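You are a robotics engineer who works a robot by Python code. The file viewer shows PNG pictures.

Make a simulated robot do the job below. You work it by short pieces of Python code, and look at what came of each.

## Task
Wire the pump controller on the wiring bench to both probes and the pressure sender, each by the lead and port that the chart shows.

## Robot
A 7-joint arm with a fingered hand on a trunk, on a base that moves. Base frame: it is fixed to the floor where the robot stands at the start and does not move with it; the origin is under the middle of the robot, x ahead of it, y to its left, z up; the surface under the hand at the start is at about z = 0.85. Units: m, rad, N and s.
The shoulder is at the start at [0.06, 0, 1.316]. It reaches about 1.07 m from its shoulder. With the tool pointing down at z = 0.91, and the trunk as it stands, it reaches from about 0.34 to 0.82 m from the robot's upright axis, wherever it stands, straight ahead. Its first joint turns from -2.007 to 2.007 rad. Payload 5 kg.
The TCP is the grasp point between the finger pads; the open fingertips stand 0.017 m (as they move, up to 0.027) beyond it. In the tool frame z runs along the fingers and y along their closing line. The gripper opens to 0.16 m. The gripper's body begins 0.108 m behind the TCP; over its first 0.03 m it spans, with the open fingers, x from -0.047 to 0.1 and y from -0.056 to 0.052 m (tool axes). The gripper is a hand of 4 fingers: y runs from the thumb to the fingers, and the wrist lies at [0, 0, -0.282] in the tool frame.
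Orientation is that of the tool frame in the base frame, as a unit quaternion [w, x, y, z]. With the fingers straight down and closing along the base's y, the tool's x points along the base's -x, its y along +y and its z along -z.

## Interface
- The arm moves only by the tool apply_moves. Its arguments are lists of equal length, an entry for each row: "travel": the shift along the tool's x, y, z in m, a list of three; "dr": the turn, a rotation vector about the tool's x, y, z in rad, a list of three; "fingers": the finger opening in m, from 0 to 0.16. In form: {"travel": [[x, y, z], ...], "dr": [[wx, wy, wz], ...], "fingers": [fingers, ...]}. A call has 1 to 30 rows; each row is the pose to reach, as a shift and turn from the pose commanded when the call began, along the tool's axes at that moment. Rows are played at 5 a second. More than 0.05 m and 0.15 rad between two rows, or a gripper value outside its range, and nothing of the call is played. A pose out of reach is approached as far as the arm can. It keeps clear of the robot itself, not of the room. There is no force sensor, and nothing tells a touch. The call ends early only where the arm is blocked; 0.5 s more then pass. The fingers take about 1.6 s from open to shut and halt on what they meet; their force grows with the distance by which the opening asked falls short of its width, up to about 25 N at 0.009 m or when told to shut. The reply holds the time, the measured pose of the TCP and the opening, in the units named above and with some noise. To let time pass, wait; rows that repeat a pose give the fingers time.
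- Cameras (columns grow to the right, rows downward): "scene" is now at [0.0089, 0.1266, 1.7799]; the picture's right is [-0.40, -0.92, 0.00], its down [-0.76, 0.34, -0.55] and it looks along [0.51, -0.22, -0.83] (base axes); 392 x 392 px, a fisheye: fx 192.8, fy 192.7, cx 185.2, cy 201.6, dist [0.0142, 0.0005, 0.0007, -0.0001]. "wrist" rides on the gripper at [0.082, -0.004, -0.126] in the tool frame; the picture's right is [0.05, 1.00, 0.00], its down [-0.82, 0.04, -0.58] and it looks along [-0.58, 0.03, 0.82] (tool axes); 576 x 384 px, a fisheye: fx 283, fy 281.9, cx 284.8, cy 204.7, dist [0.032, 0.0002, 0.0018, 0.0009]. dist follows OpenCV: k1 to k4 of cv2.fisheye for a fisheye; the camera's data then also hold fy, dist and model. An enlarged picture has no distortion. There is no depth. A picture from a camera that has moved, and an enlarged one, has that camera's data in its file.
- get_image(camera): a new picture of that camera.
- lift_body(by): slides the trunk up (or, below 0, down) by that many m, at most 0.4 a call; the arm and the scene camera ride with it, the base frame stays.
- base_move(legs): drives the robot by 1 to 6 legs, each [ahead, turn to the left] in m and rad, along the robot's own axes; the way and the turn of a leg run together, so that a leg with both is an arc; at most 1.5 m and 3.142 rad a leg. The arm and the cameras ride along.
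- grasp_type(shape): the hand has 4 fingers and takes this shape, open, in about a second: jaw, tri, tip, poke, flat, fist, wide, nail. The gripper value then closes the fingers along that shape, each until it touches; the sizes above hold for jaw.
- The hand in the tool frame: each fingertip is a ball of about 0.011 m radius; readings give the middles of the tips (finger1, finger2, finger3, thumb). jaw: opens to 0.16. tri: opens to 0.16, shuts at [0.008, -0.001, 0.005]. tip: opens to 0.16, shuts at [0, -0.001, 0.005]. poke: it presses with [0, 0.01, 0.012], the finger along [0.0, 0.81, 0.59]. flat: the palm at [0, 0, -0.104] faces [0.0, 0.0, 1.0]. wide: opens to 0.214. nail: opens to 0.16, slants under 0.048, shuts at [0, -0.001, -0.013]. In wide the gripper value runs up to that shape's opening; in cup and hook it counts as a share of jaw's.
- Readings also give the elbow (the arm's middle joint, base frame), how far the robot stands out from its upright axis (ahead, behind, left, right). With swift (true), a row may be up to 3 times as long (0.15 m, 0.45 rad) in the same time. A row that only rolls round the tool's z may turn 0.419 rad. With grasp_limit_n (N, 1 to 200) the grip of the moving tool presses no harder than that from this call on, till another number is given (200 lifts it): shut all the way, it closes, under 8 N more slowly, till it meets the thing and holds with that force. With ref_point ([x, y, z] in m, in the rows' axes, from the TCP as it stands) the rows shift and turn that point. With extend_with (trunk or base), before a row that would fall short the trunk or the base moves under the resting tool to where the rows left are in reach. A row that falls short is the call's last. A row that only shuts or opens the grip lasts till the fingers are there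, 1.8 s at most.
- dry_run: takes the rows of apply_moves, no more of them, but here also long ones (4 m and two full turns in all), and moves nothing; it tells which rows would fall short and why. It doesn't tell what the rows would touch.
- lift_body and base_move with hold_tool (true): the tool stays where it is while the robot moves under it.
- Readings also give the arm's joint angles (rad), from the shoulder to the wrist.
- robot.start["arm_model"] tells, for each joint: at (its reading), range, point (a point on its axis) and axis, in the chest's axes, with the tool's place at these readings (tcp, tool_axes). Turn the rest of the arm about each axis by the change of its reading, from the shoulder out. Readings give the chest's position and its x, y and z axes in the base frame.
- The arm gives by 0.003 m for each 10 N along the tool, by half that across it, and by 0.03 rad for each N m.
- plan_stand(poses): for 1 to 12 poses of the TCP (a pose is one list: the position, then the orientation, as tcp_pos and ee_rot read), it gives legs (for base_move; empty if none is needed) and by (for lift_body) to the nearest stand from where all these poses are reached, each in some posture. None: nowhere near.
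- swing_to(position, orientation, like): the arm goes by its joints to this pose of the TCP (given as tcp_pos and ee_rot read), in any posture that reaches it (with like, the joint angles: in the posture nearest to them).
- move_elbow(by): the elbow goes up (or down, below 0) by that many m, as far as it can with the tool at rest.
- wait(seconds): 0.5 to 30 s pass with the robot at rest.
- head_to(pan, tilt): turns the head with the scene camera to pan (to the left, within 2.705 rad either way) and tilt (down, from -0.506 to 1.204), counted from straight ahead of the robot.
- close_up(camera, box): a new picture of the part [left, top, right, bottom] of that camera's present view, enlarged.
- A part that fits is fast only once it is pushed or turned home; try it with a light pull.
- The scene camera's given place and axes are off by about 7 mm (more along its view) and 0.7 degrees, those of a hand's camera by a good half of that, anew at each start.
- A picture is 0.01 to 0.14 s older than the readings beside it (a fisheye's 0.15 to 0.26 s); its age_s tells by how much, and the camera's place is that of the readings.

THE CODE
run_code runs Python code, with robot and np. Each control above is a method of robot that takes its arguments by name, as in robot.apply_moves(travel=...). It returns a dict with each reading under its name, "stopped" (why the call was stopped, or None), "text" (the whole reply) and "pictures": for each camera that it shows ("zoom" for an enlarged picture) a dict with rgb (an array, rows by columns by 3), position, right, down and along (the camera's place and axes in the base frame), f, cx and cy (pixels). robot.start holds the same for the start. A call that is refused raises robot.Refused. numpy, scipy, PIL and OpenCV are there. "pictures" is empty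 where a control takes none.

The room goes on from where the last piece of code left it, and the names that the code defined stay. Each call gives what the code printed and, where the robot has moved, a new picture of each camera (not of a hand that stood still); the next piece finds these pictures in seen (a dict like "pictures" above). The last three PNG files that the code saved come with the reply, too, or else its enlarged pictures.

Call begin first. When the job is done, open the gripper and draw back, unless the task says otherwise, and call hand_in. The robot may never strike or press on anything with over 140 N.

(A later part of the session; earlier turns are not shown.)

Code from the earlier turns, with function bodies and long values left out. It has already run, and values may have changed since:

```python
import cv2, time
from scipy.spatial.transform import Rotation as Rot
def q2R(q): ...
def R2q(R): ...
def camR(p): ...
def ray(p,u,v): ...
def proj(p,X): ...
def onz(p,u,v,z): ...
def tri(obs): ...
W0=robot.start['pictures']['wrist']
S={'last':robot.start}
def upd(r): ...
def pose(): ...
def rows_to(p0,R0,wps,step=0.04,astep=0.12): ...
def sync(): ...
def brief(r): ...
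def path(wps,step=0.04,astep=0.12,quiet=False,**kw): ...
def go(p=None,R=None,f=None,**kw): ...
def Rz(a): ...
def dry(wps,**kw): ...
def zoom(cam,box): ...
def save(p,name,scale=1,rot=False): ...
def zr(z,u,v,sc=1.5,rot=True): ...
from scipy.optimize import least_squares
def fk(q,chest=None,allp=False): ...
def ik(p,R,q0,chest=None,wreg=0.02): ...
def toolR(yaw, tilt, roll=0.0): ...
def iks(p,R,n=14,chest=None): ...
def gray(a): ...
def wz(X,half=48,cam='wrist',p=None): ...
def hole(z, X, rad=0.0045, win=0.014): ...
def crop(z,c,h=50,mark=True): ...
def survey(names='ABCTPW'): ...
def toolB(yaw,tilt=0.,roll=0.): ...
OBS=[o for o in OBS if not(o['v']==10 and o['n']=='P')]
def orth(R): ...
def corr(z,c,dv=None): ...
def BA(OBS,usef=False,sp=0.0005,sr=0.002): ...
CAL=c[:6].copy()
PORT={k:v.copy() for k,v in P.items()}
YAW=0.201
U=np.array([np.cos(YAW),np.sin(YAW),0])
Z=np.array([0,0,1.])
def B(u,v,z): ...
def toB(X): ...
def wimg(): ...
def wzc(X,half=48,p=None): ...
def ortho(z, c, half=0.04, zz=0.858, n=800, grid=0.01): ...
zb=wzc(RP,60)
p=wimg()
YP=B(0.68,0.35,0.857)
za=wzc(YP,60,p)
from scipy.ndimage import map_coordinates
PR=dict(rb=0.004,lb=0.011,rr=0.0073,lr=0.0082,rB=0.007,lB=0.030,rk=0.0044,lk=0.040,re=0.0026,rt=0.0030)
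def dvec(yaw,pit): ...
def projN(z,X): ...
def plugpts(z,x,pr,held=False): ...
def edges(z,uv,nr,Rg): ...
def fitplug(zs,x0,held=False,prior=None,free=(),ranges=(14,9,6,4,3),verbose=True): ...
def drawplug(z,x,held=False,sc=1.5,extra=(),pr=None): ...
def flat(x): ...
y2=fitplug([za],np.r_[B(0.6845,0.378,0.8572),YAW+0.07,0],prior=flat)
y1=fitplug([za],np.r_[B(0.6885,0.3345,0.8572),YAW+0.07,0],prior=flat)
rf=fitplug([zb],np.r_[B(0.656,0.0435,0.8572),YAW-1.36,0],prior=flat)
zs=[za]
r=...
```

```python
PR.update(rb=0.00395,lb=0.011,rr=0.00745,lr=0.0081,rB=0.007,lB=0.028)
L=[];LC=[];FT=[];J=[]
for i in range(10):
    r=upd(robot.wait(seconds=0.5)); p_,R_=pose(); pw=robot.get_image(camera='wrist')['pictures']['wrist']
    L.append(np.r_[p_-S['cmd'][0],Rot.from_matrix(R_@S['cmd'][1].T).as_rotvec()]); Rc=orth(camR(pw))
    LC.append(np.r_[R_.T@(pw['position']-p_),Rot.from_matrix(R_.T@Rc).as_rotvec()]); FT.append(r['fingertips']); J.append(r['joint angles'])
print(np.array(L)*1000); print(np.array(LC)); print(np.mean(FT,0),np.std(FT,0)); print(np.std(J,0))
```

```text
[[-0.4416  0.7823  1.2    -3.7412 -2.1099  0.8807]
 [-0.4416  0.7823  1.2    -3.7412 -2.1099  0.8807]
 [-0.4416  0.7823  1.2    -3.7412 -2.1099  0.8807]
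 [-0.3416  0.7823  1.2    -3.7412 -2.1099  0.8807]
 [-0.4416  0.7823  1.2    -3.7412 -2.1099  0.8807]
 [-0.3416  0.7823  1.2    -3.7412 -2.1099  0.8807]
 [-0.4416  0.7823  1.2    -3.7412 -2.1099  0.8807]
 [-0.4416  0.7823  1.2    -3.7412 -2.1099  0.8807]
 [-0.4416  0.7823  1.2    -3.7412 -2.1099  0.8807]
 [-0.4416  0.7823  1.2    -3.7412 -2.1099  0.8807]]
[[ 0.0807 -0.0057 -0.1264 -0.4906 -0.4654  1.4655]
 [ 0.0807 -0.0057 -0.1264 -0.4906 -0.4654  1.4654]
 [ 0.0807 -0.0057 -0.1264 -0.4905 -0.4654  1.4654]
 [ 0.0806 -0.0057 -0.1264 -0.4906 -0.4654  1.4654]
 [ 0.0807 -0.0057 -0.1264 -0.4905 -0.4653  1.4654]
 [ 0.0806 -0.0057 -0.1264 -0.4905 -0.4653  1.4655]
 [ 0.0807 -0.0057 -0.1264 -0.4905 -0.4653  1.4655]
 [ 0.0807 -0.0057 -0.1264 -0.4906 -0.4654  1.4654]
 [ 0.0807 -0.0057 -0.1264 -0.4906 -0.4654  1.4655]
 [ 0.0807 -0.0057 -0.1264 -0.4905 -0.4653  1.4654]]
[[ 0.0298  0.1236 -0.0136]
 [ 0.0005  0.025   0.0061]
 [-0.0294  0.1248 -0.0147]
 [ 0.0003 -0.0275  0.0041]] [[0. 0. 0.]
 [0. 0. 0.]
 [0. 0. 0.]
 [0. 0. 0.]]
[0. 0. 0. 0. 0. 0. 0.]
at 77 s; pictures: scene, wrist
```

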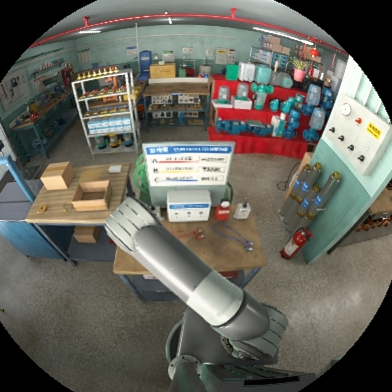

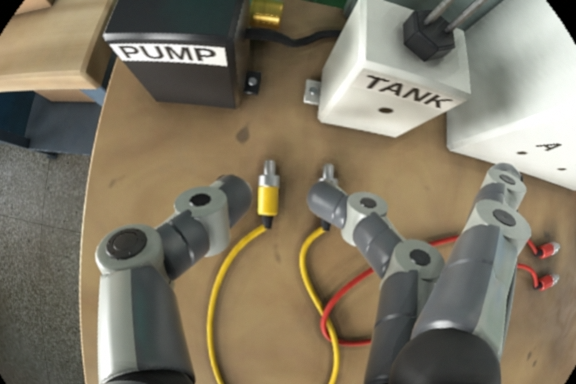

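```python
HE=[]
def he_sample():
    p_,R_=pose(); pw=robot.get_image(camera='wrist')['pictures']['wrist']; Rc=orth(camR(pw))
    HE.append(np.r_[R_.T@(pw['position']-p_),Rot.from_matrix(R_.T@Rc).as_rotvec()])
# mean mount from the survey views (commanded pose against the camera's given pose)
LL=[]
for v in sorted(set(o['v'] for o in OBS)):
    o=[o for o in OBS if o['v']==v][0]; p_,R_=o['cmd']; Rc=orth(camR(o['z']))
    LL.append(np.r_[R_.T@(o['z']['position']-p_),Rot.from_matrix(R_.T@Rc).as_rotvec()])
print(np.array(LL))
p_,R_=np.array(robot.start['tcp_pos']),q2R(robot.start['ee_rot']); print(R_.T@(W0['position']-p_),Rot.from_matrix(R_.T@orth(camR(W0))).as_rotvec())
M0=np.array([0.082,-0.004,-0.126]); MR=Rot.from_rotvec(np.array(LL)[:,3:].mean(0)).as_matrix()
MT=M0+MR@CAL[:3]; MRT=MR@Rot.from_rotvec(CAL[3:6]).as_matrix(); print(MT)
def tool_of(z):
    R_=orth(camR(z))@MRT.T; return z['position']-R_@MT,R_
z=wzc(pose()[0],80); pt,Rt=tool_of(z); print(pt,pose()[0],S['cmd'][0])
a=cv2.resize(z['rgb'].astype(np.uint8),None,fx=1.5,fy=1.5)
for ft in S['last']['fingertips']:
    X=pt+Rt@np.array(ft); u=proj(z,X); rad=z['f']*0.011/((X-z['position'])@z['along'])
    cv2.circle(a,(int(u[0]*1.5),int(u[1]*1.5)),int(rad*1.5),(0,255,0),1)
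save(a,'a.png')
```

```text
[[ 0.0819 -0.0027 -0.125  -0.4893 -0.467   1.4704]
 [ 0.0807 -0.0014 -0.1253 -0.4874 -0.4689  1.4658]
 [ 0.079  -0.0001 -0.1252 -0.4906 -0.4641  1.4697]
 [ 0.0798 -0.0023 -0.1283 -0.4869 -0.468   1.4673]
 [ 0.0811 -0.0032 -0.1285 -0.4877 -0.4619  1.4669]
 [ 0.0812 -0.0034 -0.1272 -0.4878 -0.4703  1.4677]
 [ 0.0826 -0.0058 -0.1254 -0.4934 -0.461   1.4633]
 [ 0.0837 -0.0068 -0.1266 -0.4947 -0.4626  1.4621]
 [ 0.0823 -0.0062 -0.1252 -0.4926 -0.4632  1.4701]
 [ 0.0831 -0.007  -0.1264 -0.4933 -0.463   1.4691]
 [ 0.0797 -0.0047 -0.126  -0.4923 -0.464   1.4627]
 [ 0.0822 -0.0057 -0.1279 -0.4899 -0.4676  1.4675]]
[ 0.0814 -0.0023 -0.1251] [-0.4888 -0.4686  1.466 ]
[ 0.0891 -0.0008 -0.1259]
[0.5756 0.4973 0.9055] [0.5773 0.4961 0.9062] [0.5777 0.4953 0.905 ]
at 77 s; pictures: a.png
```

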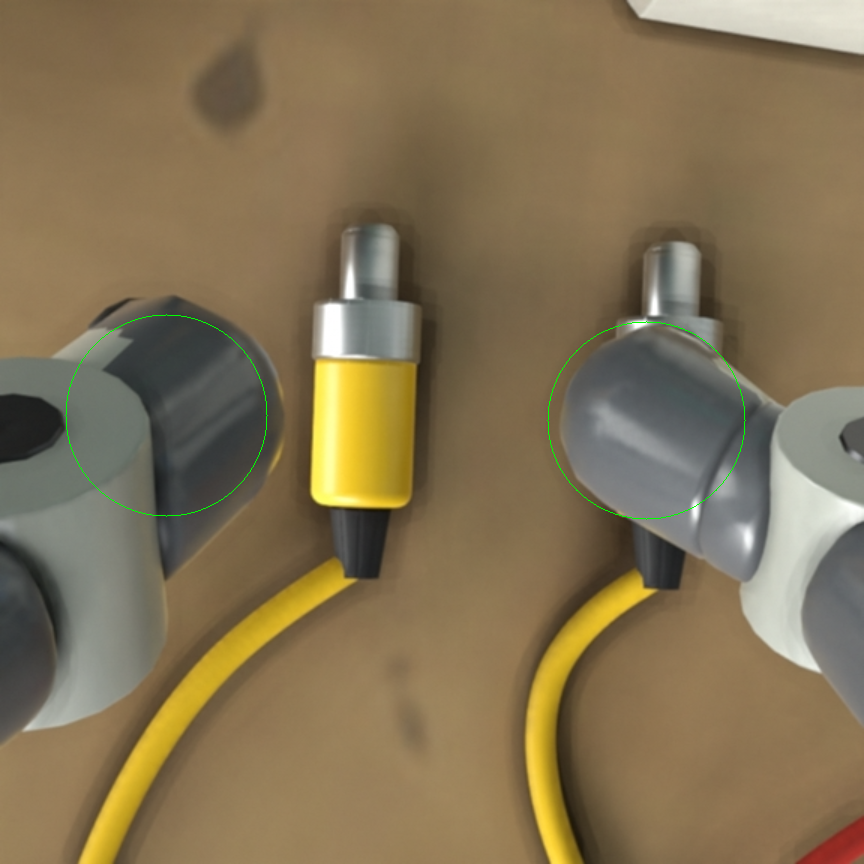

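```python
TILT=0.82; ROLL=0.06; PIN=np.array([0,0,0.005]); BACK=0.0205; TAB=0.850
def grasp_pose(x,tilt=None,roll=None,back=None,h=0.0):
    R_=toolR(x[3],TILT if tilt is None else tilt,ROLL if roll is None else roll)
    c=x[:3]-dvec(x[3],0)*(BACK if back is None else back)
    p_=c-R_@PIN
    th=p_+R_@np.array([0,-0.0205,0.004]); p_=p_+Z*(TAB+0.0125+h-th[2])
    return p_,R_
def camtool():
    z=wimg(); return tool_of(z)
def look_plug(x,prior=flat,held=False,half=48,name=None,**kw):
    z=wzc(x[:3]-dvec(x[3],x[4])*0.006,half); x=fitplug([z],x,held=held,prior=prior,ranges=(20,12,7,4,3),**kw)
    if name: save(drawplug(z,x,held),name)
    return x,z
def servo(p_,R_,z,**kw):
    # move so that the camera-derived tool pose becomes (p_,R_)
    pt,Rt=tool_of(z); pc,Rc=S['cmd']
    return go(pc+(p_-pt),R_,**kw)
x,z=look_plug(y2)
p_,R_=grasp_pose(x,h=0.018); r=servo(p_,R_,z,f=0.023,step=0.02,astep=0.06); upd(robot.wait(seconds=0.6))
x,z=look_plug(x)
p_,R_=grasp_pose(x,h=0.004); r=servo(p_,R_,z,step=0.005); upd(robot.wait(seconds=0.6))
x,z=look_plug(x,held=True,name='a.png')
pt,Rt=tool_of(z); print('tool now',toB(pt),'want',toB(grasp_pose(x)[0]),'meas',toB(pose()[0]))
for ft in S['last']['fingertips']: print(toB(pt+Rt@np.array(ft)))
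```

```text
shoulder(uvz) [0.6842 0.3778 0.8572] yaw-bench 0.093 pitch -0.000 med res 0.43 n 79 sd [0.  0.  0.  1.9 0.5] {}
t 78.5 pos [0.5732 0.4991 0.8861] err(mm) [-0.8  1.   2.2] rot err [-0.005  0.002 -0.004] w 0.0232 stopped None
shoulder(uvz) [0.6847 0.3763 0.8572] yaw-bench 0.091 pitch -0.000 med res 0.26 n 80 sd [0.  0.  0.  1.7 0.5] {}
t 80.0 pos [0.5742 0.4985 0.8697] err(mm) [ 0.7  0.  -1.1] rot err [-0.006  0.005 -0.003] w 0.023 stopped None
shoulder(uvz) [0.6855 0.3778 0.8572] yaw-bench 0.093 pitch 0.000 med res 0.56 n 68 sd [0.  0.  0.  2.8 0.5] {}
tool now [0.6617 0.3748 0.8708] want [0.6614 0.3757 0.8665] meas [0.662  0.3741 0.8701]
[0.6844 0.2564 0.9082]
[0.6679 0.3532 0.8684]
[0.642  0.247  0.8673]
[0.6626 0.3978 0.8673]
at 81 s; pictures: scene, wrist, a.png
```

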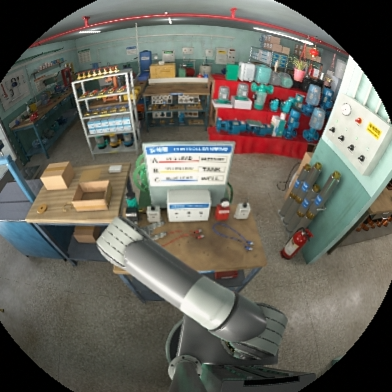

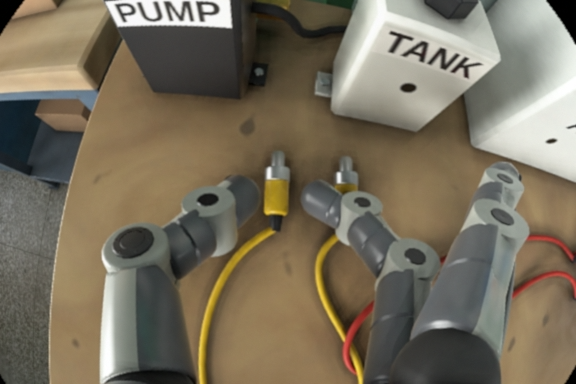

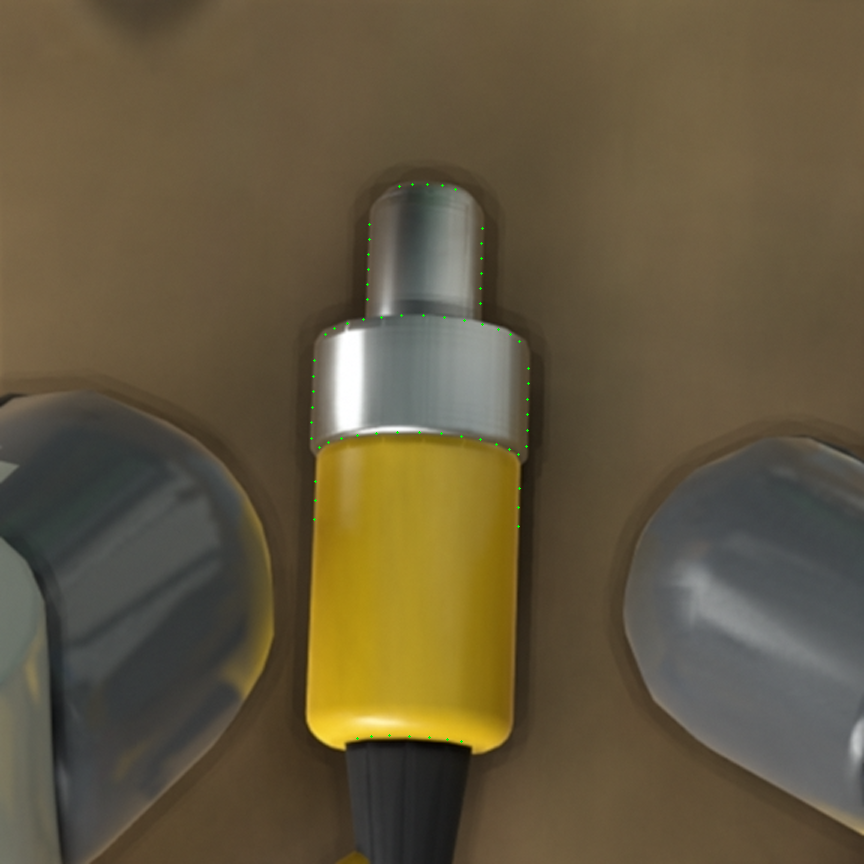

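```python
BOX=[222,130,342,250]
def zfix(): return corr(zoom('wrist',BOX),CAL)
def shift(za,zb,box):
    a=gray(za['rgb']).astype(np.float32); b=gray(zb['rgb']).astype(np.float32)
    l,t,r_,bo=box; m=25
    res=cv2.matchTemplate(b[max(t-m,0):bo+m,max(l-m,0):r_+m],a[t:bo,l:r_],cv2.TM_CCOEFF_NORMED); _,mx,_,lc=cv2.minMaxLoc(res)
    return (lc[0]+max(l-m,0)-l,lc[1]+max(t-m,0)-t,round(mx,2))
z0=zfix(); save(z0,'a.png')
pt,Rt=tool_of(z); dlt=grasp_pose(x)[0]-pt; pc=S['cmd'][0]+np.r_[dlt[:2],0]
for dz in (0.0015,0.003,0.0045):
    r=go(pc-Z*dz); r=upd(robot.wait(seconds=0.6)); z1=zfix(); pt,Rt=tool_of(z1)
    print(dz,'cam tool',toB(pt),'thumb',shift(z0,z1,(30,200,150,400)),'finger',shift(z0,z1,(420,240,545,400)),r['fingertips'])
    x=fitplug([z1],x,held=True,prior=lambda x:[x[4]/0.0005],ranges=(20,12,7,4,3))
save(drawplug(z1,x,True),'b.png')
```

```text
t 81.0 pos [0.5751 0.4982 0.8702] err(mm) [ 2.  -1.1  0.9] rot err [-0.004  0.004 -0.002] w 0.023 stopped None
0.0015 cam tool [0.6615 0.3764 0.8685] thumb (0, 1, 0.99) finger (0, 0, 0.93) [[0.03, 0.1221, -0.0119], [0.0002, 0.0219, 0.0057], [-0.0295, 0.1251, -0.0149], [0.0005, -0.023, 0.0036]]
shoulder(uvz) [0.6822 0.3779 0.8629] yaw-bench -0.209 pitch -0.000 med res 0.84 n 35 sd [0.2 0.1 0.6 5.8 0.5] {}
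t 83.1 pos [0.5751 0.4979 0.87  ] err(mm) [ 2.  -1.4  2.2] rot err [-0.003  0.002 -0.002] w 0.023 stopped None
0.003 cam tool [0.6627 0.3758 0.8694] thumb (-14, 0, 0.99) finger (0, 0, 0.94) [[0.03, 0.1221, -0.0119], [0.0002, 0.0219, 0.0057], [-0.0295, 0.1251, -0.0149], [0.0004, -0.0247, 0.004]]
shoulder(uvz) [0.6855 0.3793 0.8573] yaw-bench -0.279 pitch -0.000 med res 1.01 n 35 sd [0.2 0.1 0.6 7.1 0.5] {}
t 85.9 pos [0.5727 0.4995 0.8693] err(mm) [-0.4  0.2  3. ] rot err [ 0.005  0.001 -0.   ] w 0.0227 stopped None
0.0045 cam tool [0.6603 0.3767 0.8691] thumb (-3, -2, 0.99) finger (0, 0, 0.95) [[0.03, 0.1221, -0.0119], [0.0002, 0.0219, 0.0057], [-0.0295, 0.1251, -0.0149], [0.0002, -0.024, 0.0042]]
shoulder(uvz) [0.6844 0.3801 0.8551] yaw-bench -0.187 pitch -0.000 med res 0.59 n 42 sd [0.1 0.1 0.4 5.3 0.5] {}
at 88 s; pictures: scene, wrist, a.png, b.png
```

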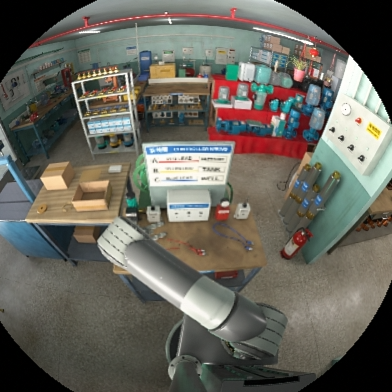

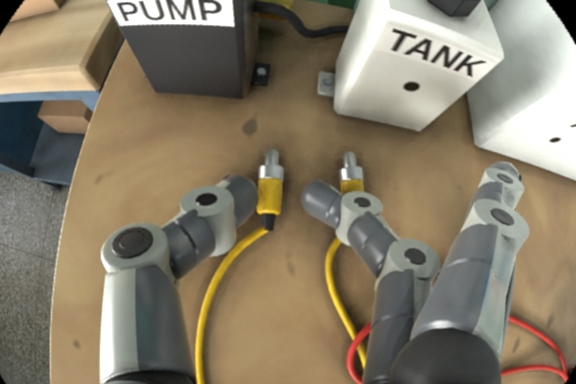

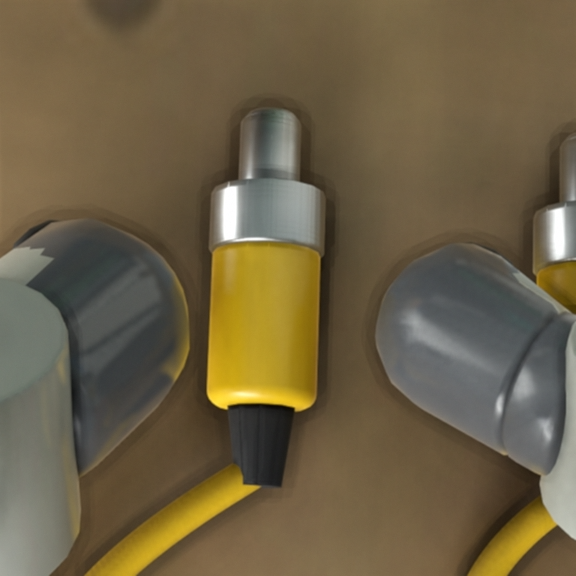

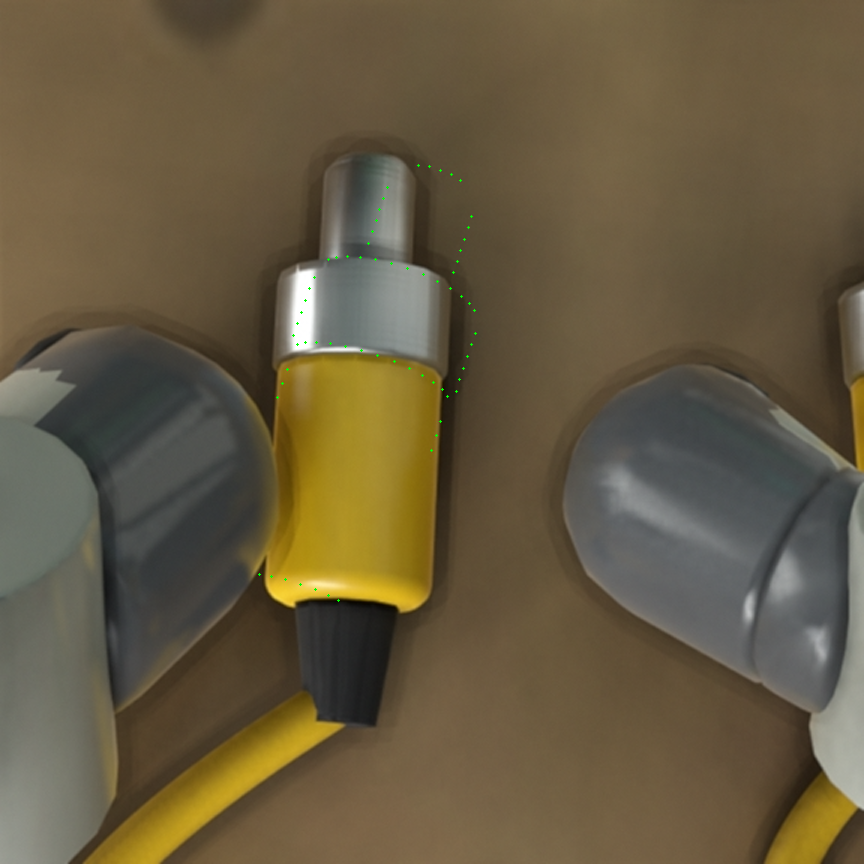

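```python
save(zoom('wrist',[300,130,576,384]),'a.png',1.3)
r=go(S['cmd'][0]+Z*0.03,step=0.008); r=go(B(0.60,0.25,0.99),toolR(YAW,0.8),0.16,step=0.03,astep=0.08); upd(robot.wait(seconds=0.8))
p=wimg(); save(ortho(p,[0.60,0.20],half=0.25,zz=0.853,grid=0.05),'b.png')
save(zoom('scene',[110,190,270,290]),'c.png',2)
```

```text
t 91.7 pos [0.5743 0.5001 0.8967] err(mm) [1.2 0.8 0.4] rot err [ 0.     0.003 -0.   ] w 0.0239 stopped None
t 93.3 pos [0.5388 0.3645 0.9921] err(mm) [ 0.8 -0.3  2.1] rot err [-0.001  0.001  0.003] w 0.1598 stopped None
at 94 s; pictures: scene, wrist, a.png, b.png, c.png
```

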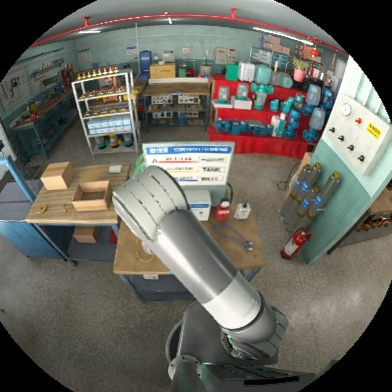

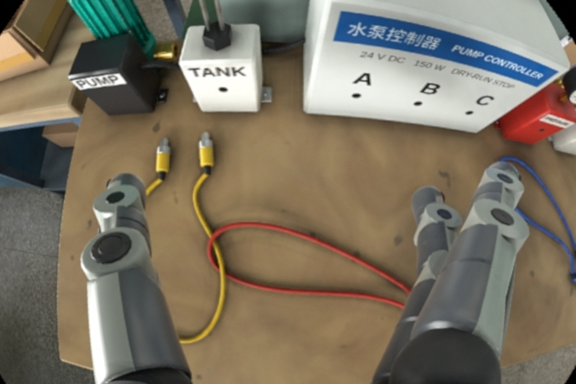

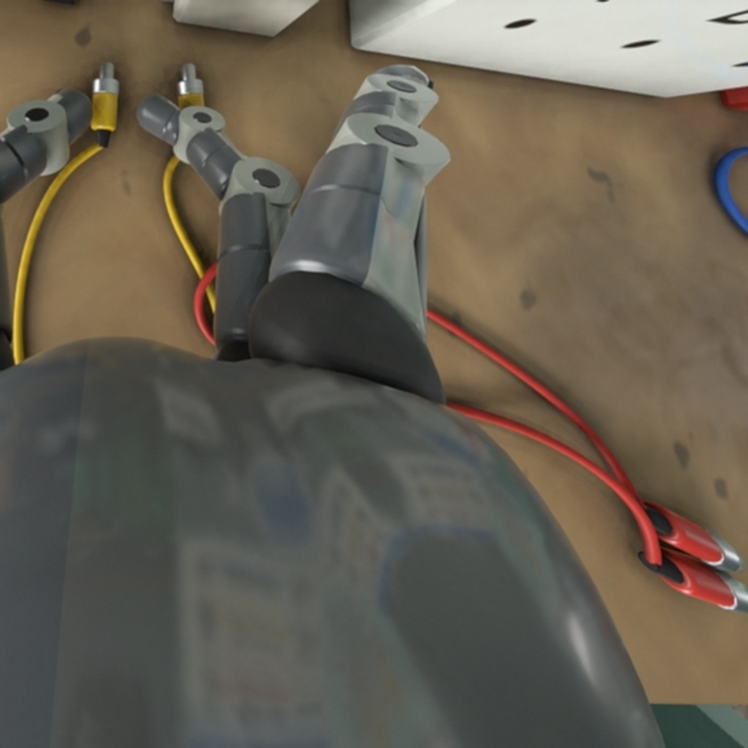

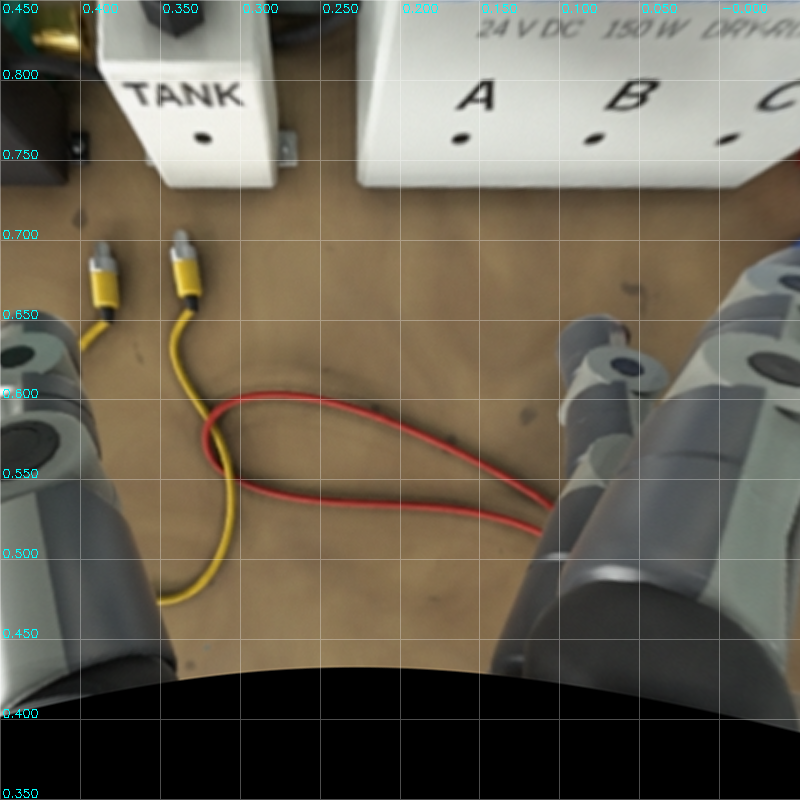

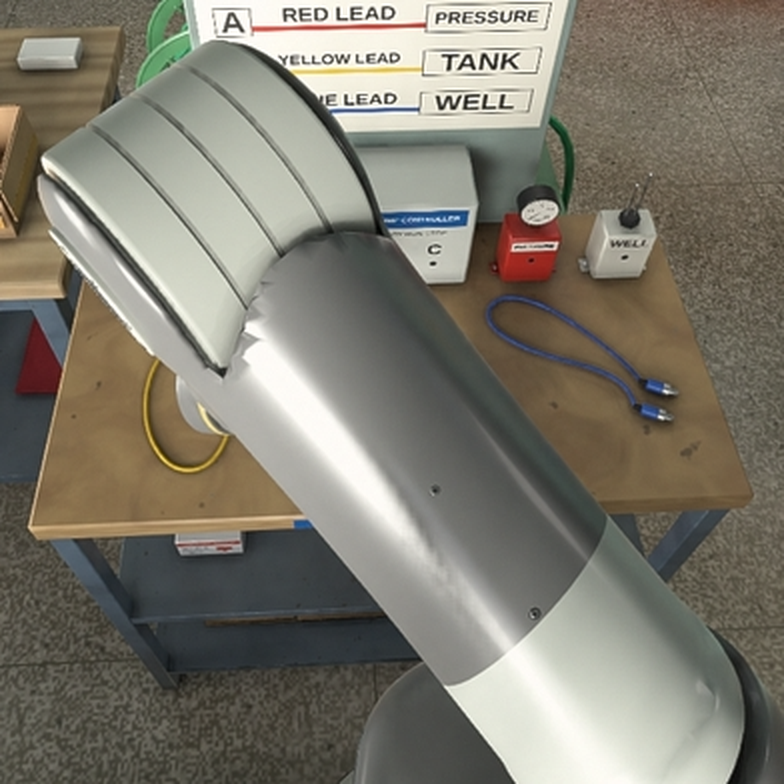

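```python
print('z free, 3 views'); xx=fitplug(zs,y2,ranges=(20,14,9,6,4))
R_=toolR(YAW,TILT,ROLL)
r=go(B(0.68,0.22,0.90),R_,0.016,step=0.03); r=go(B(0.68,0.22,0.874),step=0.008); upd(robot.wait(seconds=0.6))
def ffix(): return corr(zoom('wrist',[170,110,550,300]),CAL)
z0=zfix(); f0=wimg()
for zc in (0.8725,0.871,0.8695,0.868,0.8665,0.865):
    r=go(B(0.68,0.22,zc),quiet=True); r=upd(robot.wait(seconds=0.5)); z1=zfix(); pt,Rt=tool_of(z1)
    print(zc,r['time_s'],'cam',toB(pt),'meas',toB(pose()[0]),'thumb',shift(z0,z1,(60,230,190,400)),'finger',shift(z0,z1,(390,260,520,400)),np.array(r['fingertips'])[1:].ravel())
save(z0,'a.png'); save(z1,'b.png')
r=go(B(0.68,0.22,0.89),step=0.008)
```

```text
z free, 3 views
shoulder(uvz) [0.6844 0.3776 0.8604] yaw-bench 0.093 pitch 0.024 med res 0.90 n 212 sd [0.  0.  0.1 1.6 6.2] {}
t 95.5 pos [0.6235 0.3502 0.8981] err(mm) [ 1.1 -1.1 -1.9] rot err [-0.007  0.001 -0.003] w 0.0883 stopped None
t 97.1 pos [0.6224 0.3513 0.8742] err(mm) [ 0.  -0.   0.2] rot err [-0.003  0.    -0.001] w 0.0144 stopped None
0.8725 98.8 cam [0.68   0.2221 0.8719] meas [0.6812 0.2196 0.8732] thumb (-1, -1, 0.99) finger (4, 0, 0.99) [ 0.0006  0.0182  0.006  -0.03    0.1231 -0.015  -0.0001 -0.0202  0.0039]
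0.871 99.9 cam [0.6798 0.2213 0.8712] meas [0.6798 0.221  0.8703] thumb (-1, -1, 0.97) finger (4, 0, 0.98) [ 0.0006  0.0182  0.006  -0.03    0.1231 -0.015  -0.0001 -0.0202  0.0039]
0.8695 101.1 cam [0.6802 0.2196 0.8696] meas [0.6808 0.221  0.8708] thumb (1, 0, 0.96) finger (4, 0, 0.97) [ 0.0006  0.0182  0.006  -0.03    0.1231 -0.015  -0.0001 -0.0202  0.0039]
0.868 102.0 cam [0.6801 0.2209 0.8685] meas [0.6808 0.221  0.8706] thumb (2, 0, 0.96) finger (4, 0, 0.98) [ 0.0006  0.0182  0.006  -0.03    0.1231 -0.015  -0.0001 -0.0202  0.0039]
0.8665 102.9 cam [0.68   0.2212 0.8686] meas [0.6796 0.2213 0.8699] thumb (4, 1, 0.97) finger (4, -1, 0.97) [ 0.0006  0.0182  0.006  -0.03    0.1231 -0.015   0.0003 -0.0196  0.004 ]
0.865 103.9 cam [0.6798 0.2229 0.8698] meas [0.6797 0.2217 0.8696] thumb (6, 2, 0.96) finger (4, 0, 0.97) [ 0.0006  0.0182  0.006  -0.03    0.1231 -0.015   0.0003 -0.0196  0.004 ]
t 105.1 pos [0.6212 0.3512 0.8915] err(mm) [-1.2 -0.1  1.5] rot err [-0.004 -0.    -0.004] w 0.017 stopped None
at 105 s; pictures: scene, wrist, a.png, b.png
```

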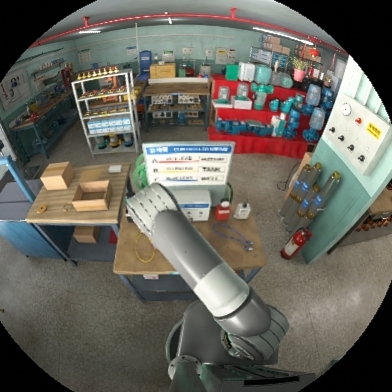

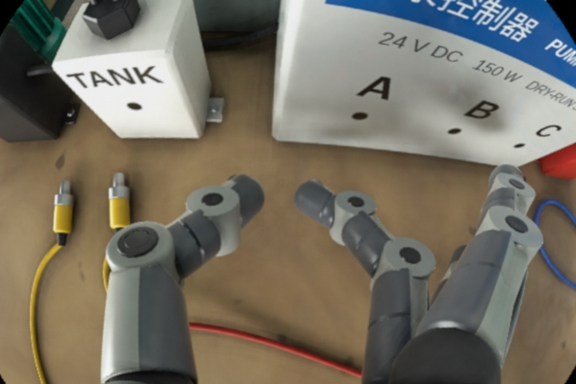

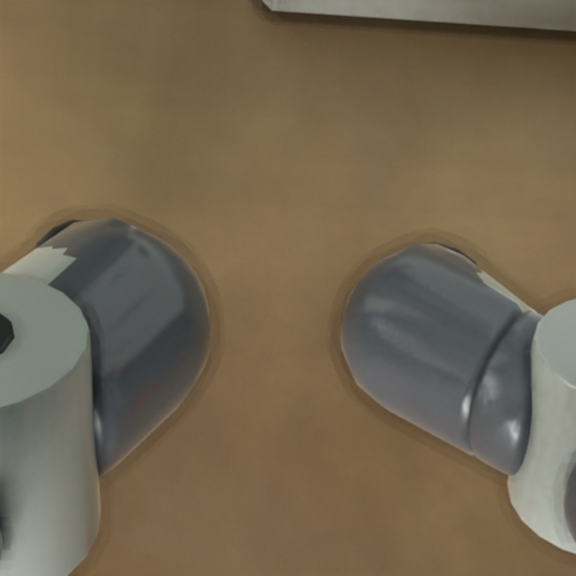

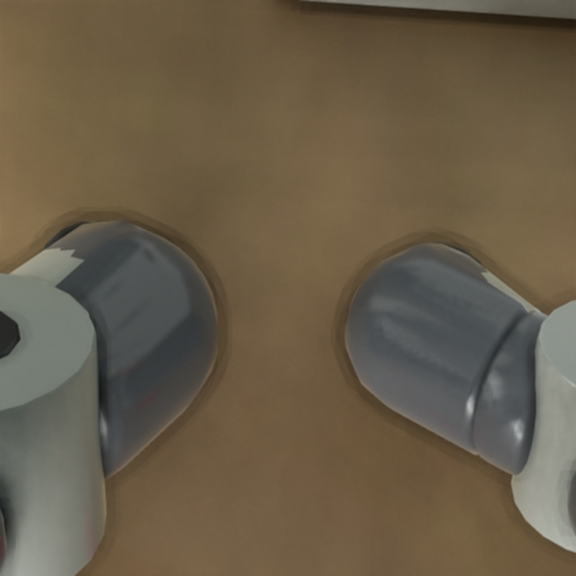

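```python
def fitrob(z,x,held=False,prior=flat,span=0.004,verbose=True):
    # start from a grid of guesses, keep the one with the best edge support
    d=dvec(x[3],0); n=np.cross(Z,d); cand=[]
    if '_g' not in z: z['_g']=cv2.GaussianBlur(np.asarray(z['rgb']).astype(np.float32),(0,0),0.9)
    g=cv2.GaussianBlur(z['_g'],(0,0),2.0); gx=np.gradient(g,axis=1); gy=np.gradient(g,axis=0); H,Wd=g.shape[:2]
    for dy in (-0.16,-0.08,0,0.08,0.16):
        x1=x.copy(); x1[3]+=dy; uv,nr,K=plugpts(z,x1,PR,False); c0=proj(z,x1[:3])
        for a in np.arange(-span,span+1e-6,0.0004):
            for b in np.arange(-span,span+1e-6,0.0004):
                X=x1[:3]+a*d+b*n; w=np.clip(np.round(uv+proj(z,X)-c0).astype(int),0,[Wd-1,H-1])
                m=np.linalg.norm(gx[w[:,1],w[:,0]]*nr[:,:1]+gy[w[:,1],w[:,0]]*nr[:,1:],axis=1)
                cand.append((np.sqrt(np.minimum(m,20)).mean(),X,x1[3]))
    sc,X,yw=max(cand,key=lambda c:c[0])
    return fitplug([z],np.r_[X,yw,x[4]],held=held,prior=prior,ranges=(7,5,3,3),verbose=verbose)
y1=np.r_[B(0.692,0.335,0.8572),YAW+0.14,0]; OB2=[]; ims=[]
for i,(p_,R_) in enumerate([(B(0.65,0.24,0.92),toolR(YAW+0.2,0.8,0.0)),(B(0.60,0.30,0.93),toolR(YAW,1.15)),(B(0.64,0.36,0.92),toolR(YAW-0.15,0.8,-0.15)),(B(0.665,0.30,0.93),toolR(YAW,0.55))]):
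    r=go(p_,R_,0.10,step=0.03,astep=0.08,quiet=True); upd(robot.wait(seconds=0.8)); p=wimg()
    z=wzc(y1[:3],p=p); y1=fitrob(z,y1); ims.append(cv2.resize(drawplug(z,y1),(432,432)))
    OB2.append(dict(v=i,n='y1',z=z,uv=proj(z,y1[:3]),x=y1.copy()))
    for n in 'TAB':
        z=wzc(PORT[n],p=p); h=None if z is None else hole(z,PORT[n],win=0.007)
        if h is not None: OB2.append(dict(v=i,n=n,z=z,uv=h[0])); print(n,np.round(h[0]-proj(z,PORT[n]),1))
save(np.vstack([np.hstack(ims[:2]),np.hstack(ims[2:])]),'a.png')
def f(x):
    r=[]
    for o in OB2: r+=list((proj(corr(o['z'],np.zeros(6),x[3+6*o['v']:][:6]),x[:3] if o['n']=='y1' else PORT[o['n']])-o['uv'])/1.0)
    for v in range(4): r+=list(x[3+6*v:][:3]/0.0007)+list(x[6+6*v:][:3]/0.003)
    return np.array(r)
s=least_squares(f,np.r_[y1[:3],np.zeros(24)],x_scale=1e-3,loss='soft_l1'); print(toB(s.x[:3]),np.sqrt(np.diag(np.linalg.inv(s.jac.T@s.jac)))[:3]*1000,np.round(s.fun,1))
```

```text
shoulder(uvz) [0.6913 0.3342 0.8572] yaw-bench 0.175 pitch 0.000 med res 0.47 n 84 sd [0.  0.  0.  2.4 0.5] {}
T [-3.7  1.5]
A [-3.4  2. ]
B [-2.2  1.8]
shoulder(uvz) [0.6918 0.3329 0.8572] yaw-bench 0.172 pitch 0.000 med res 0.43 n 82 sd [0.1 0.  0.  2.4 0.5] {}
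T [3.8 0.7]
A [ 4.  -0.6]
B [ 3.7 -0.9]
shoulder(uvz) [0.6916 0.3336 0.8572] yaw-bench 0.170 pitch 0.000 med res 0.26 n 84 sd [0.  0.  0.  2.  0.5] {}
T [-2.4 -0.1]
A [-0.8 -1.2]
B [ 0.4 -1.1]
shoulder(uvz) [0.6915 0.3335 0.8572] yaw-bench 0.172 pitch -0.000 med res 0.26 n 82 sd [0.  0.  0.  1.9 0.5] {}
T [-1.1 -0.6]
A [ 1.8 -1.7]
B [ 2.9 -1.6]
[0.6915 0.3334 0.8577] [0.1868 0.1536 0.4243] [ 0.   0.1  0.1 -0.1  0.2  0.  -0.2 -0.1  0.4  0.  -0.3 -0.3 -0.1  0.1  0.   0.2 -0.2 -0.2  0.3  0.1  0.2 -0.  -0.4  0.2 -0.1  0.1  0.3 -0.2  0.  -0.  -0.3
  0.1  0.6 -0.4 -0.2 -0.2 -0.2  0.   0.1  0.4 -0.2  0.6  0.1  0.1  0.2 -0.4 -0.2  0.4 -0.  -0.6  0.2 -0.4 -0.5  0.5  0.2 -0.4]
at 114 s; pictures: scene, wrist, a.png
```

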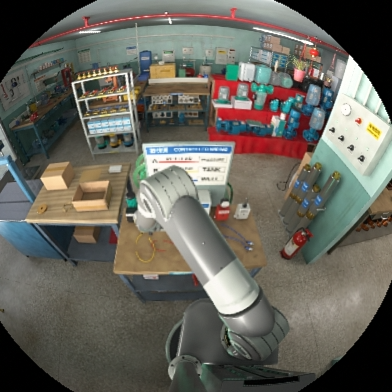

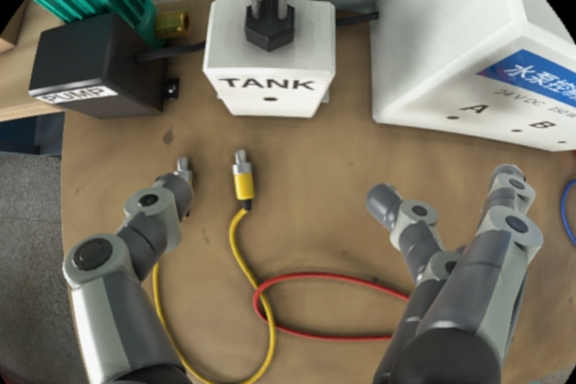

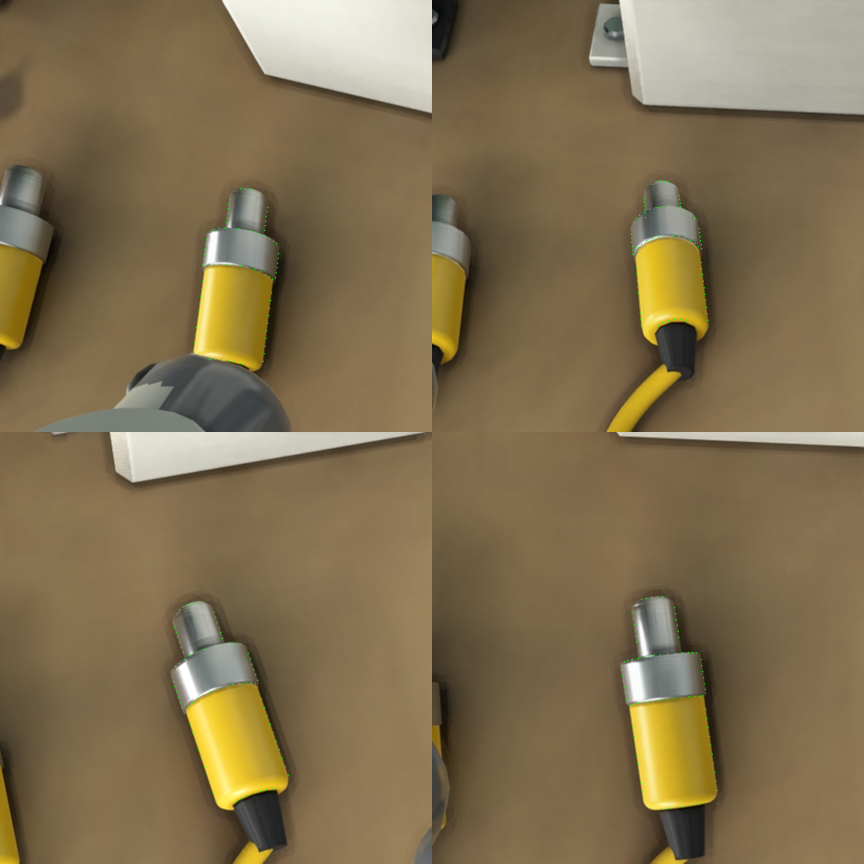

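```python
ZP=0.8575
def flat(x): return [(x[2]-ZP)/0.00003,x[4]/0.0005]
ROLL=0.045; HT=0.0035
y2=np.r_[B(0.685,0.385,ZP),YAW+0.12,0]
p_,R_=grasp_pose(y2,h=0.035); r=go(p_,R_,0.025,step=0.02,astep=0.06); upd(robot.wait(seconds=1.2))
z=wzc(y2[:3]-0.006*U); y2=fitrob(z,y2)
p_,R_=grasp_pose(y2,h=0.012); r=servo(p_,R_,z,step=0.008); upd(robot.wait(seconds=0.6))
z=wzc(y2[:3]-0.006*U); y2=fitrob(z,y2); save(drawplug(z,y2),'a.png')
pt,Rt=tool_of(z); print('tool now',toB(pt),'want',toB(grasp_pose(y2,h=HT)[0]),'cmd',toB(S['cmd'][0]))
for ft in S['last']['fingertips']: print(toB(pt+Rt@np.array(ft)))
save(ortho(wimg(),[0.62,0.30],half=0.15,zz=0.853,grid=0.05),'b.png')
```

```text
t 115.3 pos [0.5717 0.5074 0.9004] err(mm) [ 0.3  0.9 -0.7] rot err [-0.001 -0.001 -0.004] w 0.0265 stopped None
shoulder(uvz) [0.6833 0.3821 0.8572] yaw-bench 0.078 pitch -0.000 med res 0.28 n 82 sd [0.  0.  0.  1.8 0.5] {}
t 117.4 pos [0.5724 0.5056 0.8802] err(mm) [1.  1.4 0.8] rot err [-0.002  0.001 -0.002] w 0.0233 stopped None
shoulder(uvz) [0.6843 0.3828 0.8572] yaw-bench 0.077 pitch 0.000 med res 0.49 n 83 sd [0.  0.  0.  1.7 0.5] {}
tool now [0.6609 0.3823 0.8798] want [0.6602 0.3811 0.8696] cmd [0.6605 0.38   0.8794]
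[0.6804 0.2594 0.9184]
[0.6661 0.3595 0.8769]
[0.6398 0.2544 0.8737]
[0.6628 0.4071 0.8752]
at 118 s; pictures: scene, wrist, a.png, b.png
```

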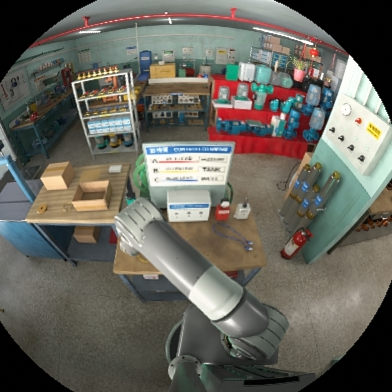

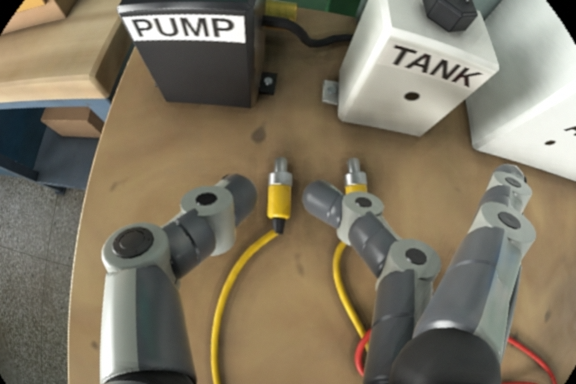

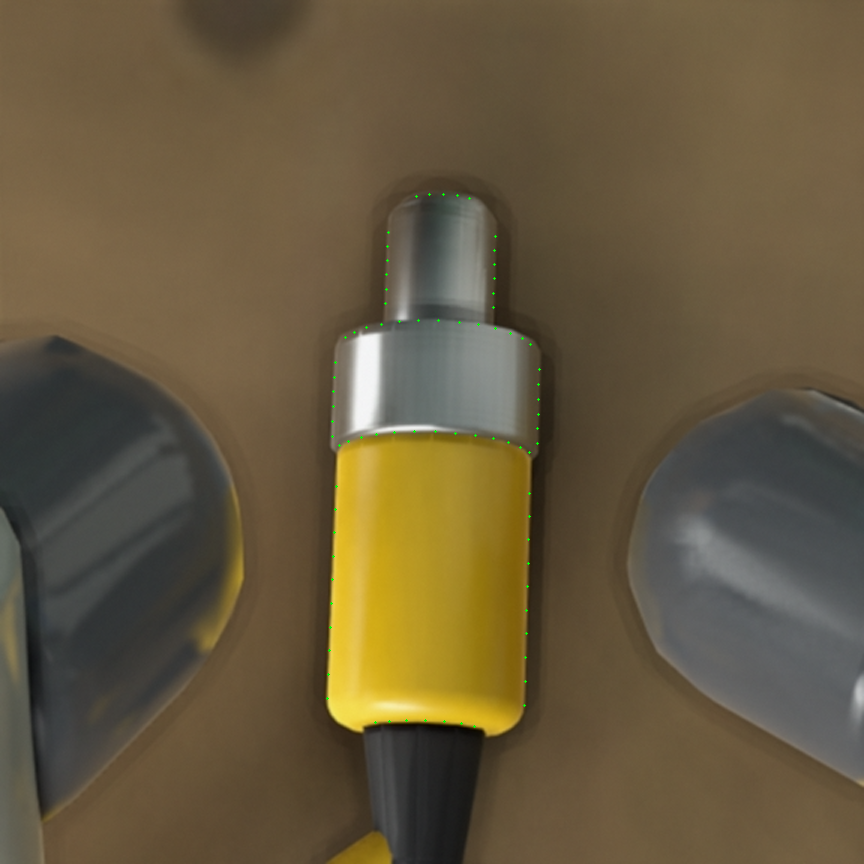

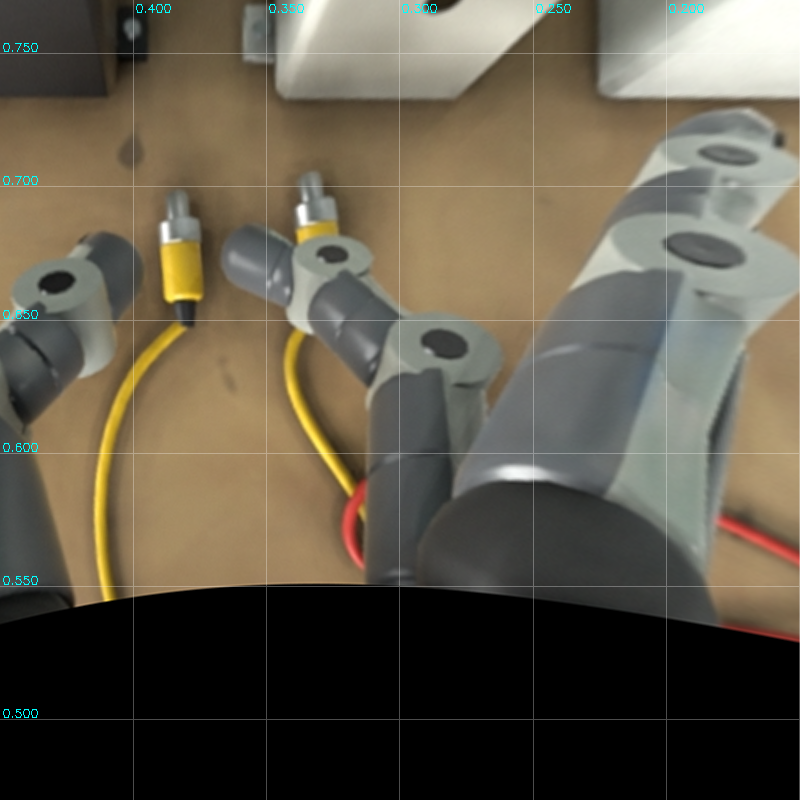

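```python
p_,R_=grasp_pose(y2,h=HT-0.0005); r=servo(p_,R_,z,step=0.004); upd(robot.wait(seconds=0.5))
z0=zfix()
r=go(f=0.0,grasp_limit_n=6); r=upd(robot.wait(seconds=1.0)); brief(r); print(r['fingertips'])
z1=zfix(); save(np.hstack([z0['rgb'],z1['rgb']]),'a.png')
```

```text
t 119.1 pos [0.572  0.5048 0.8699] err(mm) [1.  1.9 1.1] rot err [ 0.    -0.001  0.001] w 0.023 stopped None
t 121.3 pos [0.5707 0.5028 0.8687] err(mm) [-0.3 -0.1 -0.1] rot err [-0.004  0.001  0.001] w 0.005 stopped None
t 122.5 pos [0.5706 0.5026 0.8695] err(mm) [-0.4 -0.3  0.7] rot err [-0.016 -0.001  0.002] w 0.004 stopped None
[[0.0298, 0.0983, 0.0029], [0.0003, 0.0107, 0.0063], [-0.03, 0.1122, -0.005], [0.0001, -0.0166, 0.0043]]
at 122 s; pictures: scene, wrist, a.png
```

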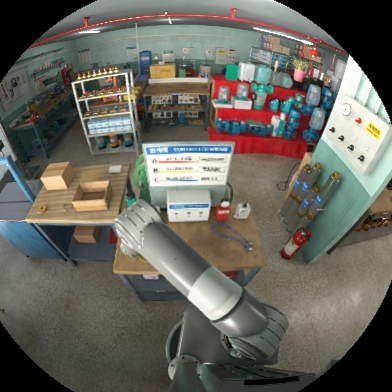

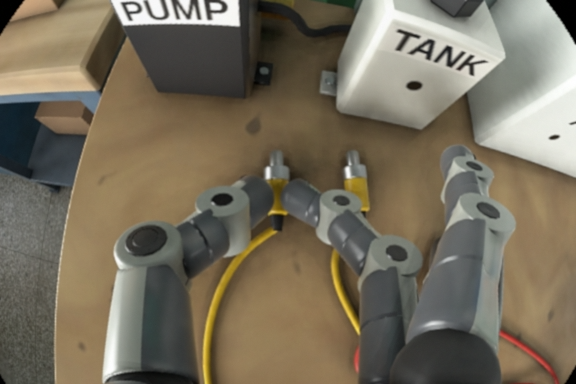

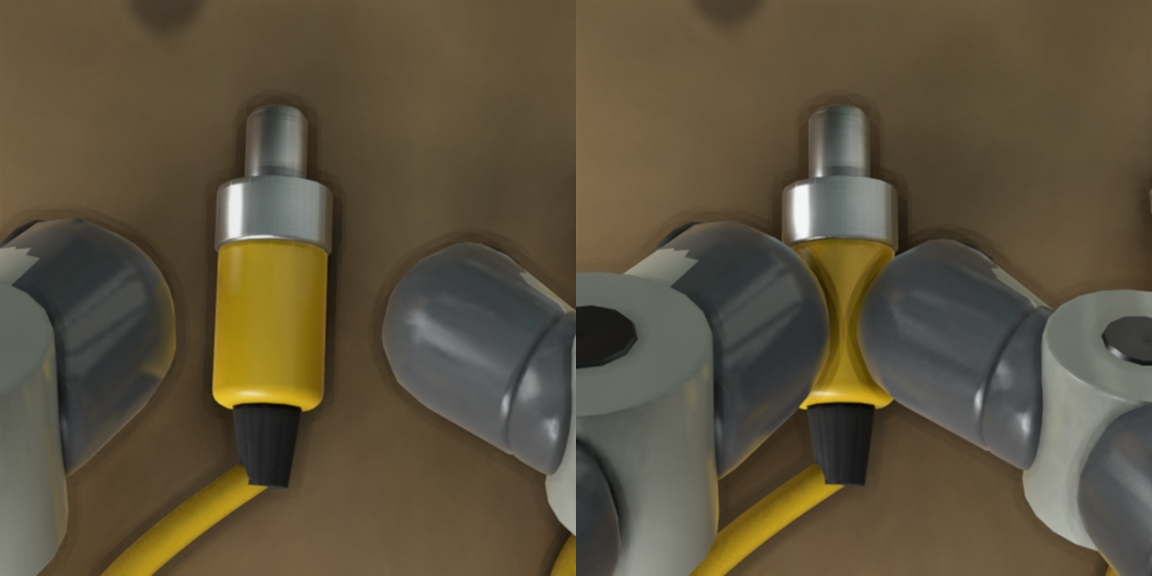

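```python
r=go(S['cmd'][0]+Z*0.008,step=0.003); r=upd(robot.wait(seconds=1.0)); brief(r); print(r['fingertips'])
z2=zfix(); save(np.hstack([z1['rgb'],z2['rgb']]),'a.png')
```

```text
t 123.6 pos [0.5722 0.5036 0.8768] err(mm) [ 1.2  0.7 -0. ] rot err [-0.006 -0.002  0.   ] w 0.0025 stopped None
t 125.0 pos [0.5711 0.5042 0.8772] err(mm) [0.1 1.3 0.4] rot err [-0.01  -0.003  0.001] w 0.0025 stopped None
[[0.03, 0.0959, 0.004], [0.0, 0.007, 0.0047], [-0.0297, 0.099, 0.0031], [0.0001, -0.0114, 0.0031]]
at 126 s; pictures: scene, wrist, a.png
```

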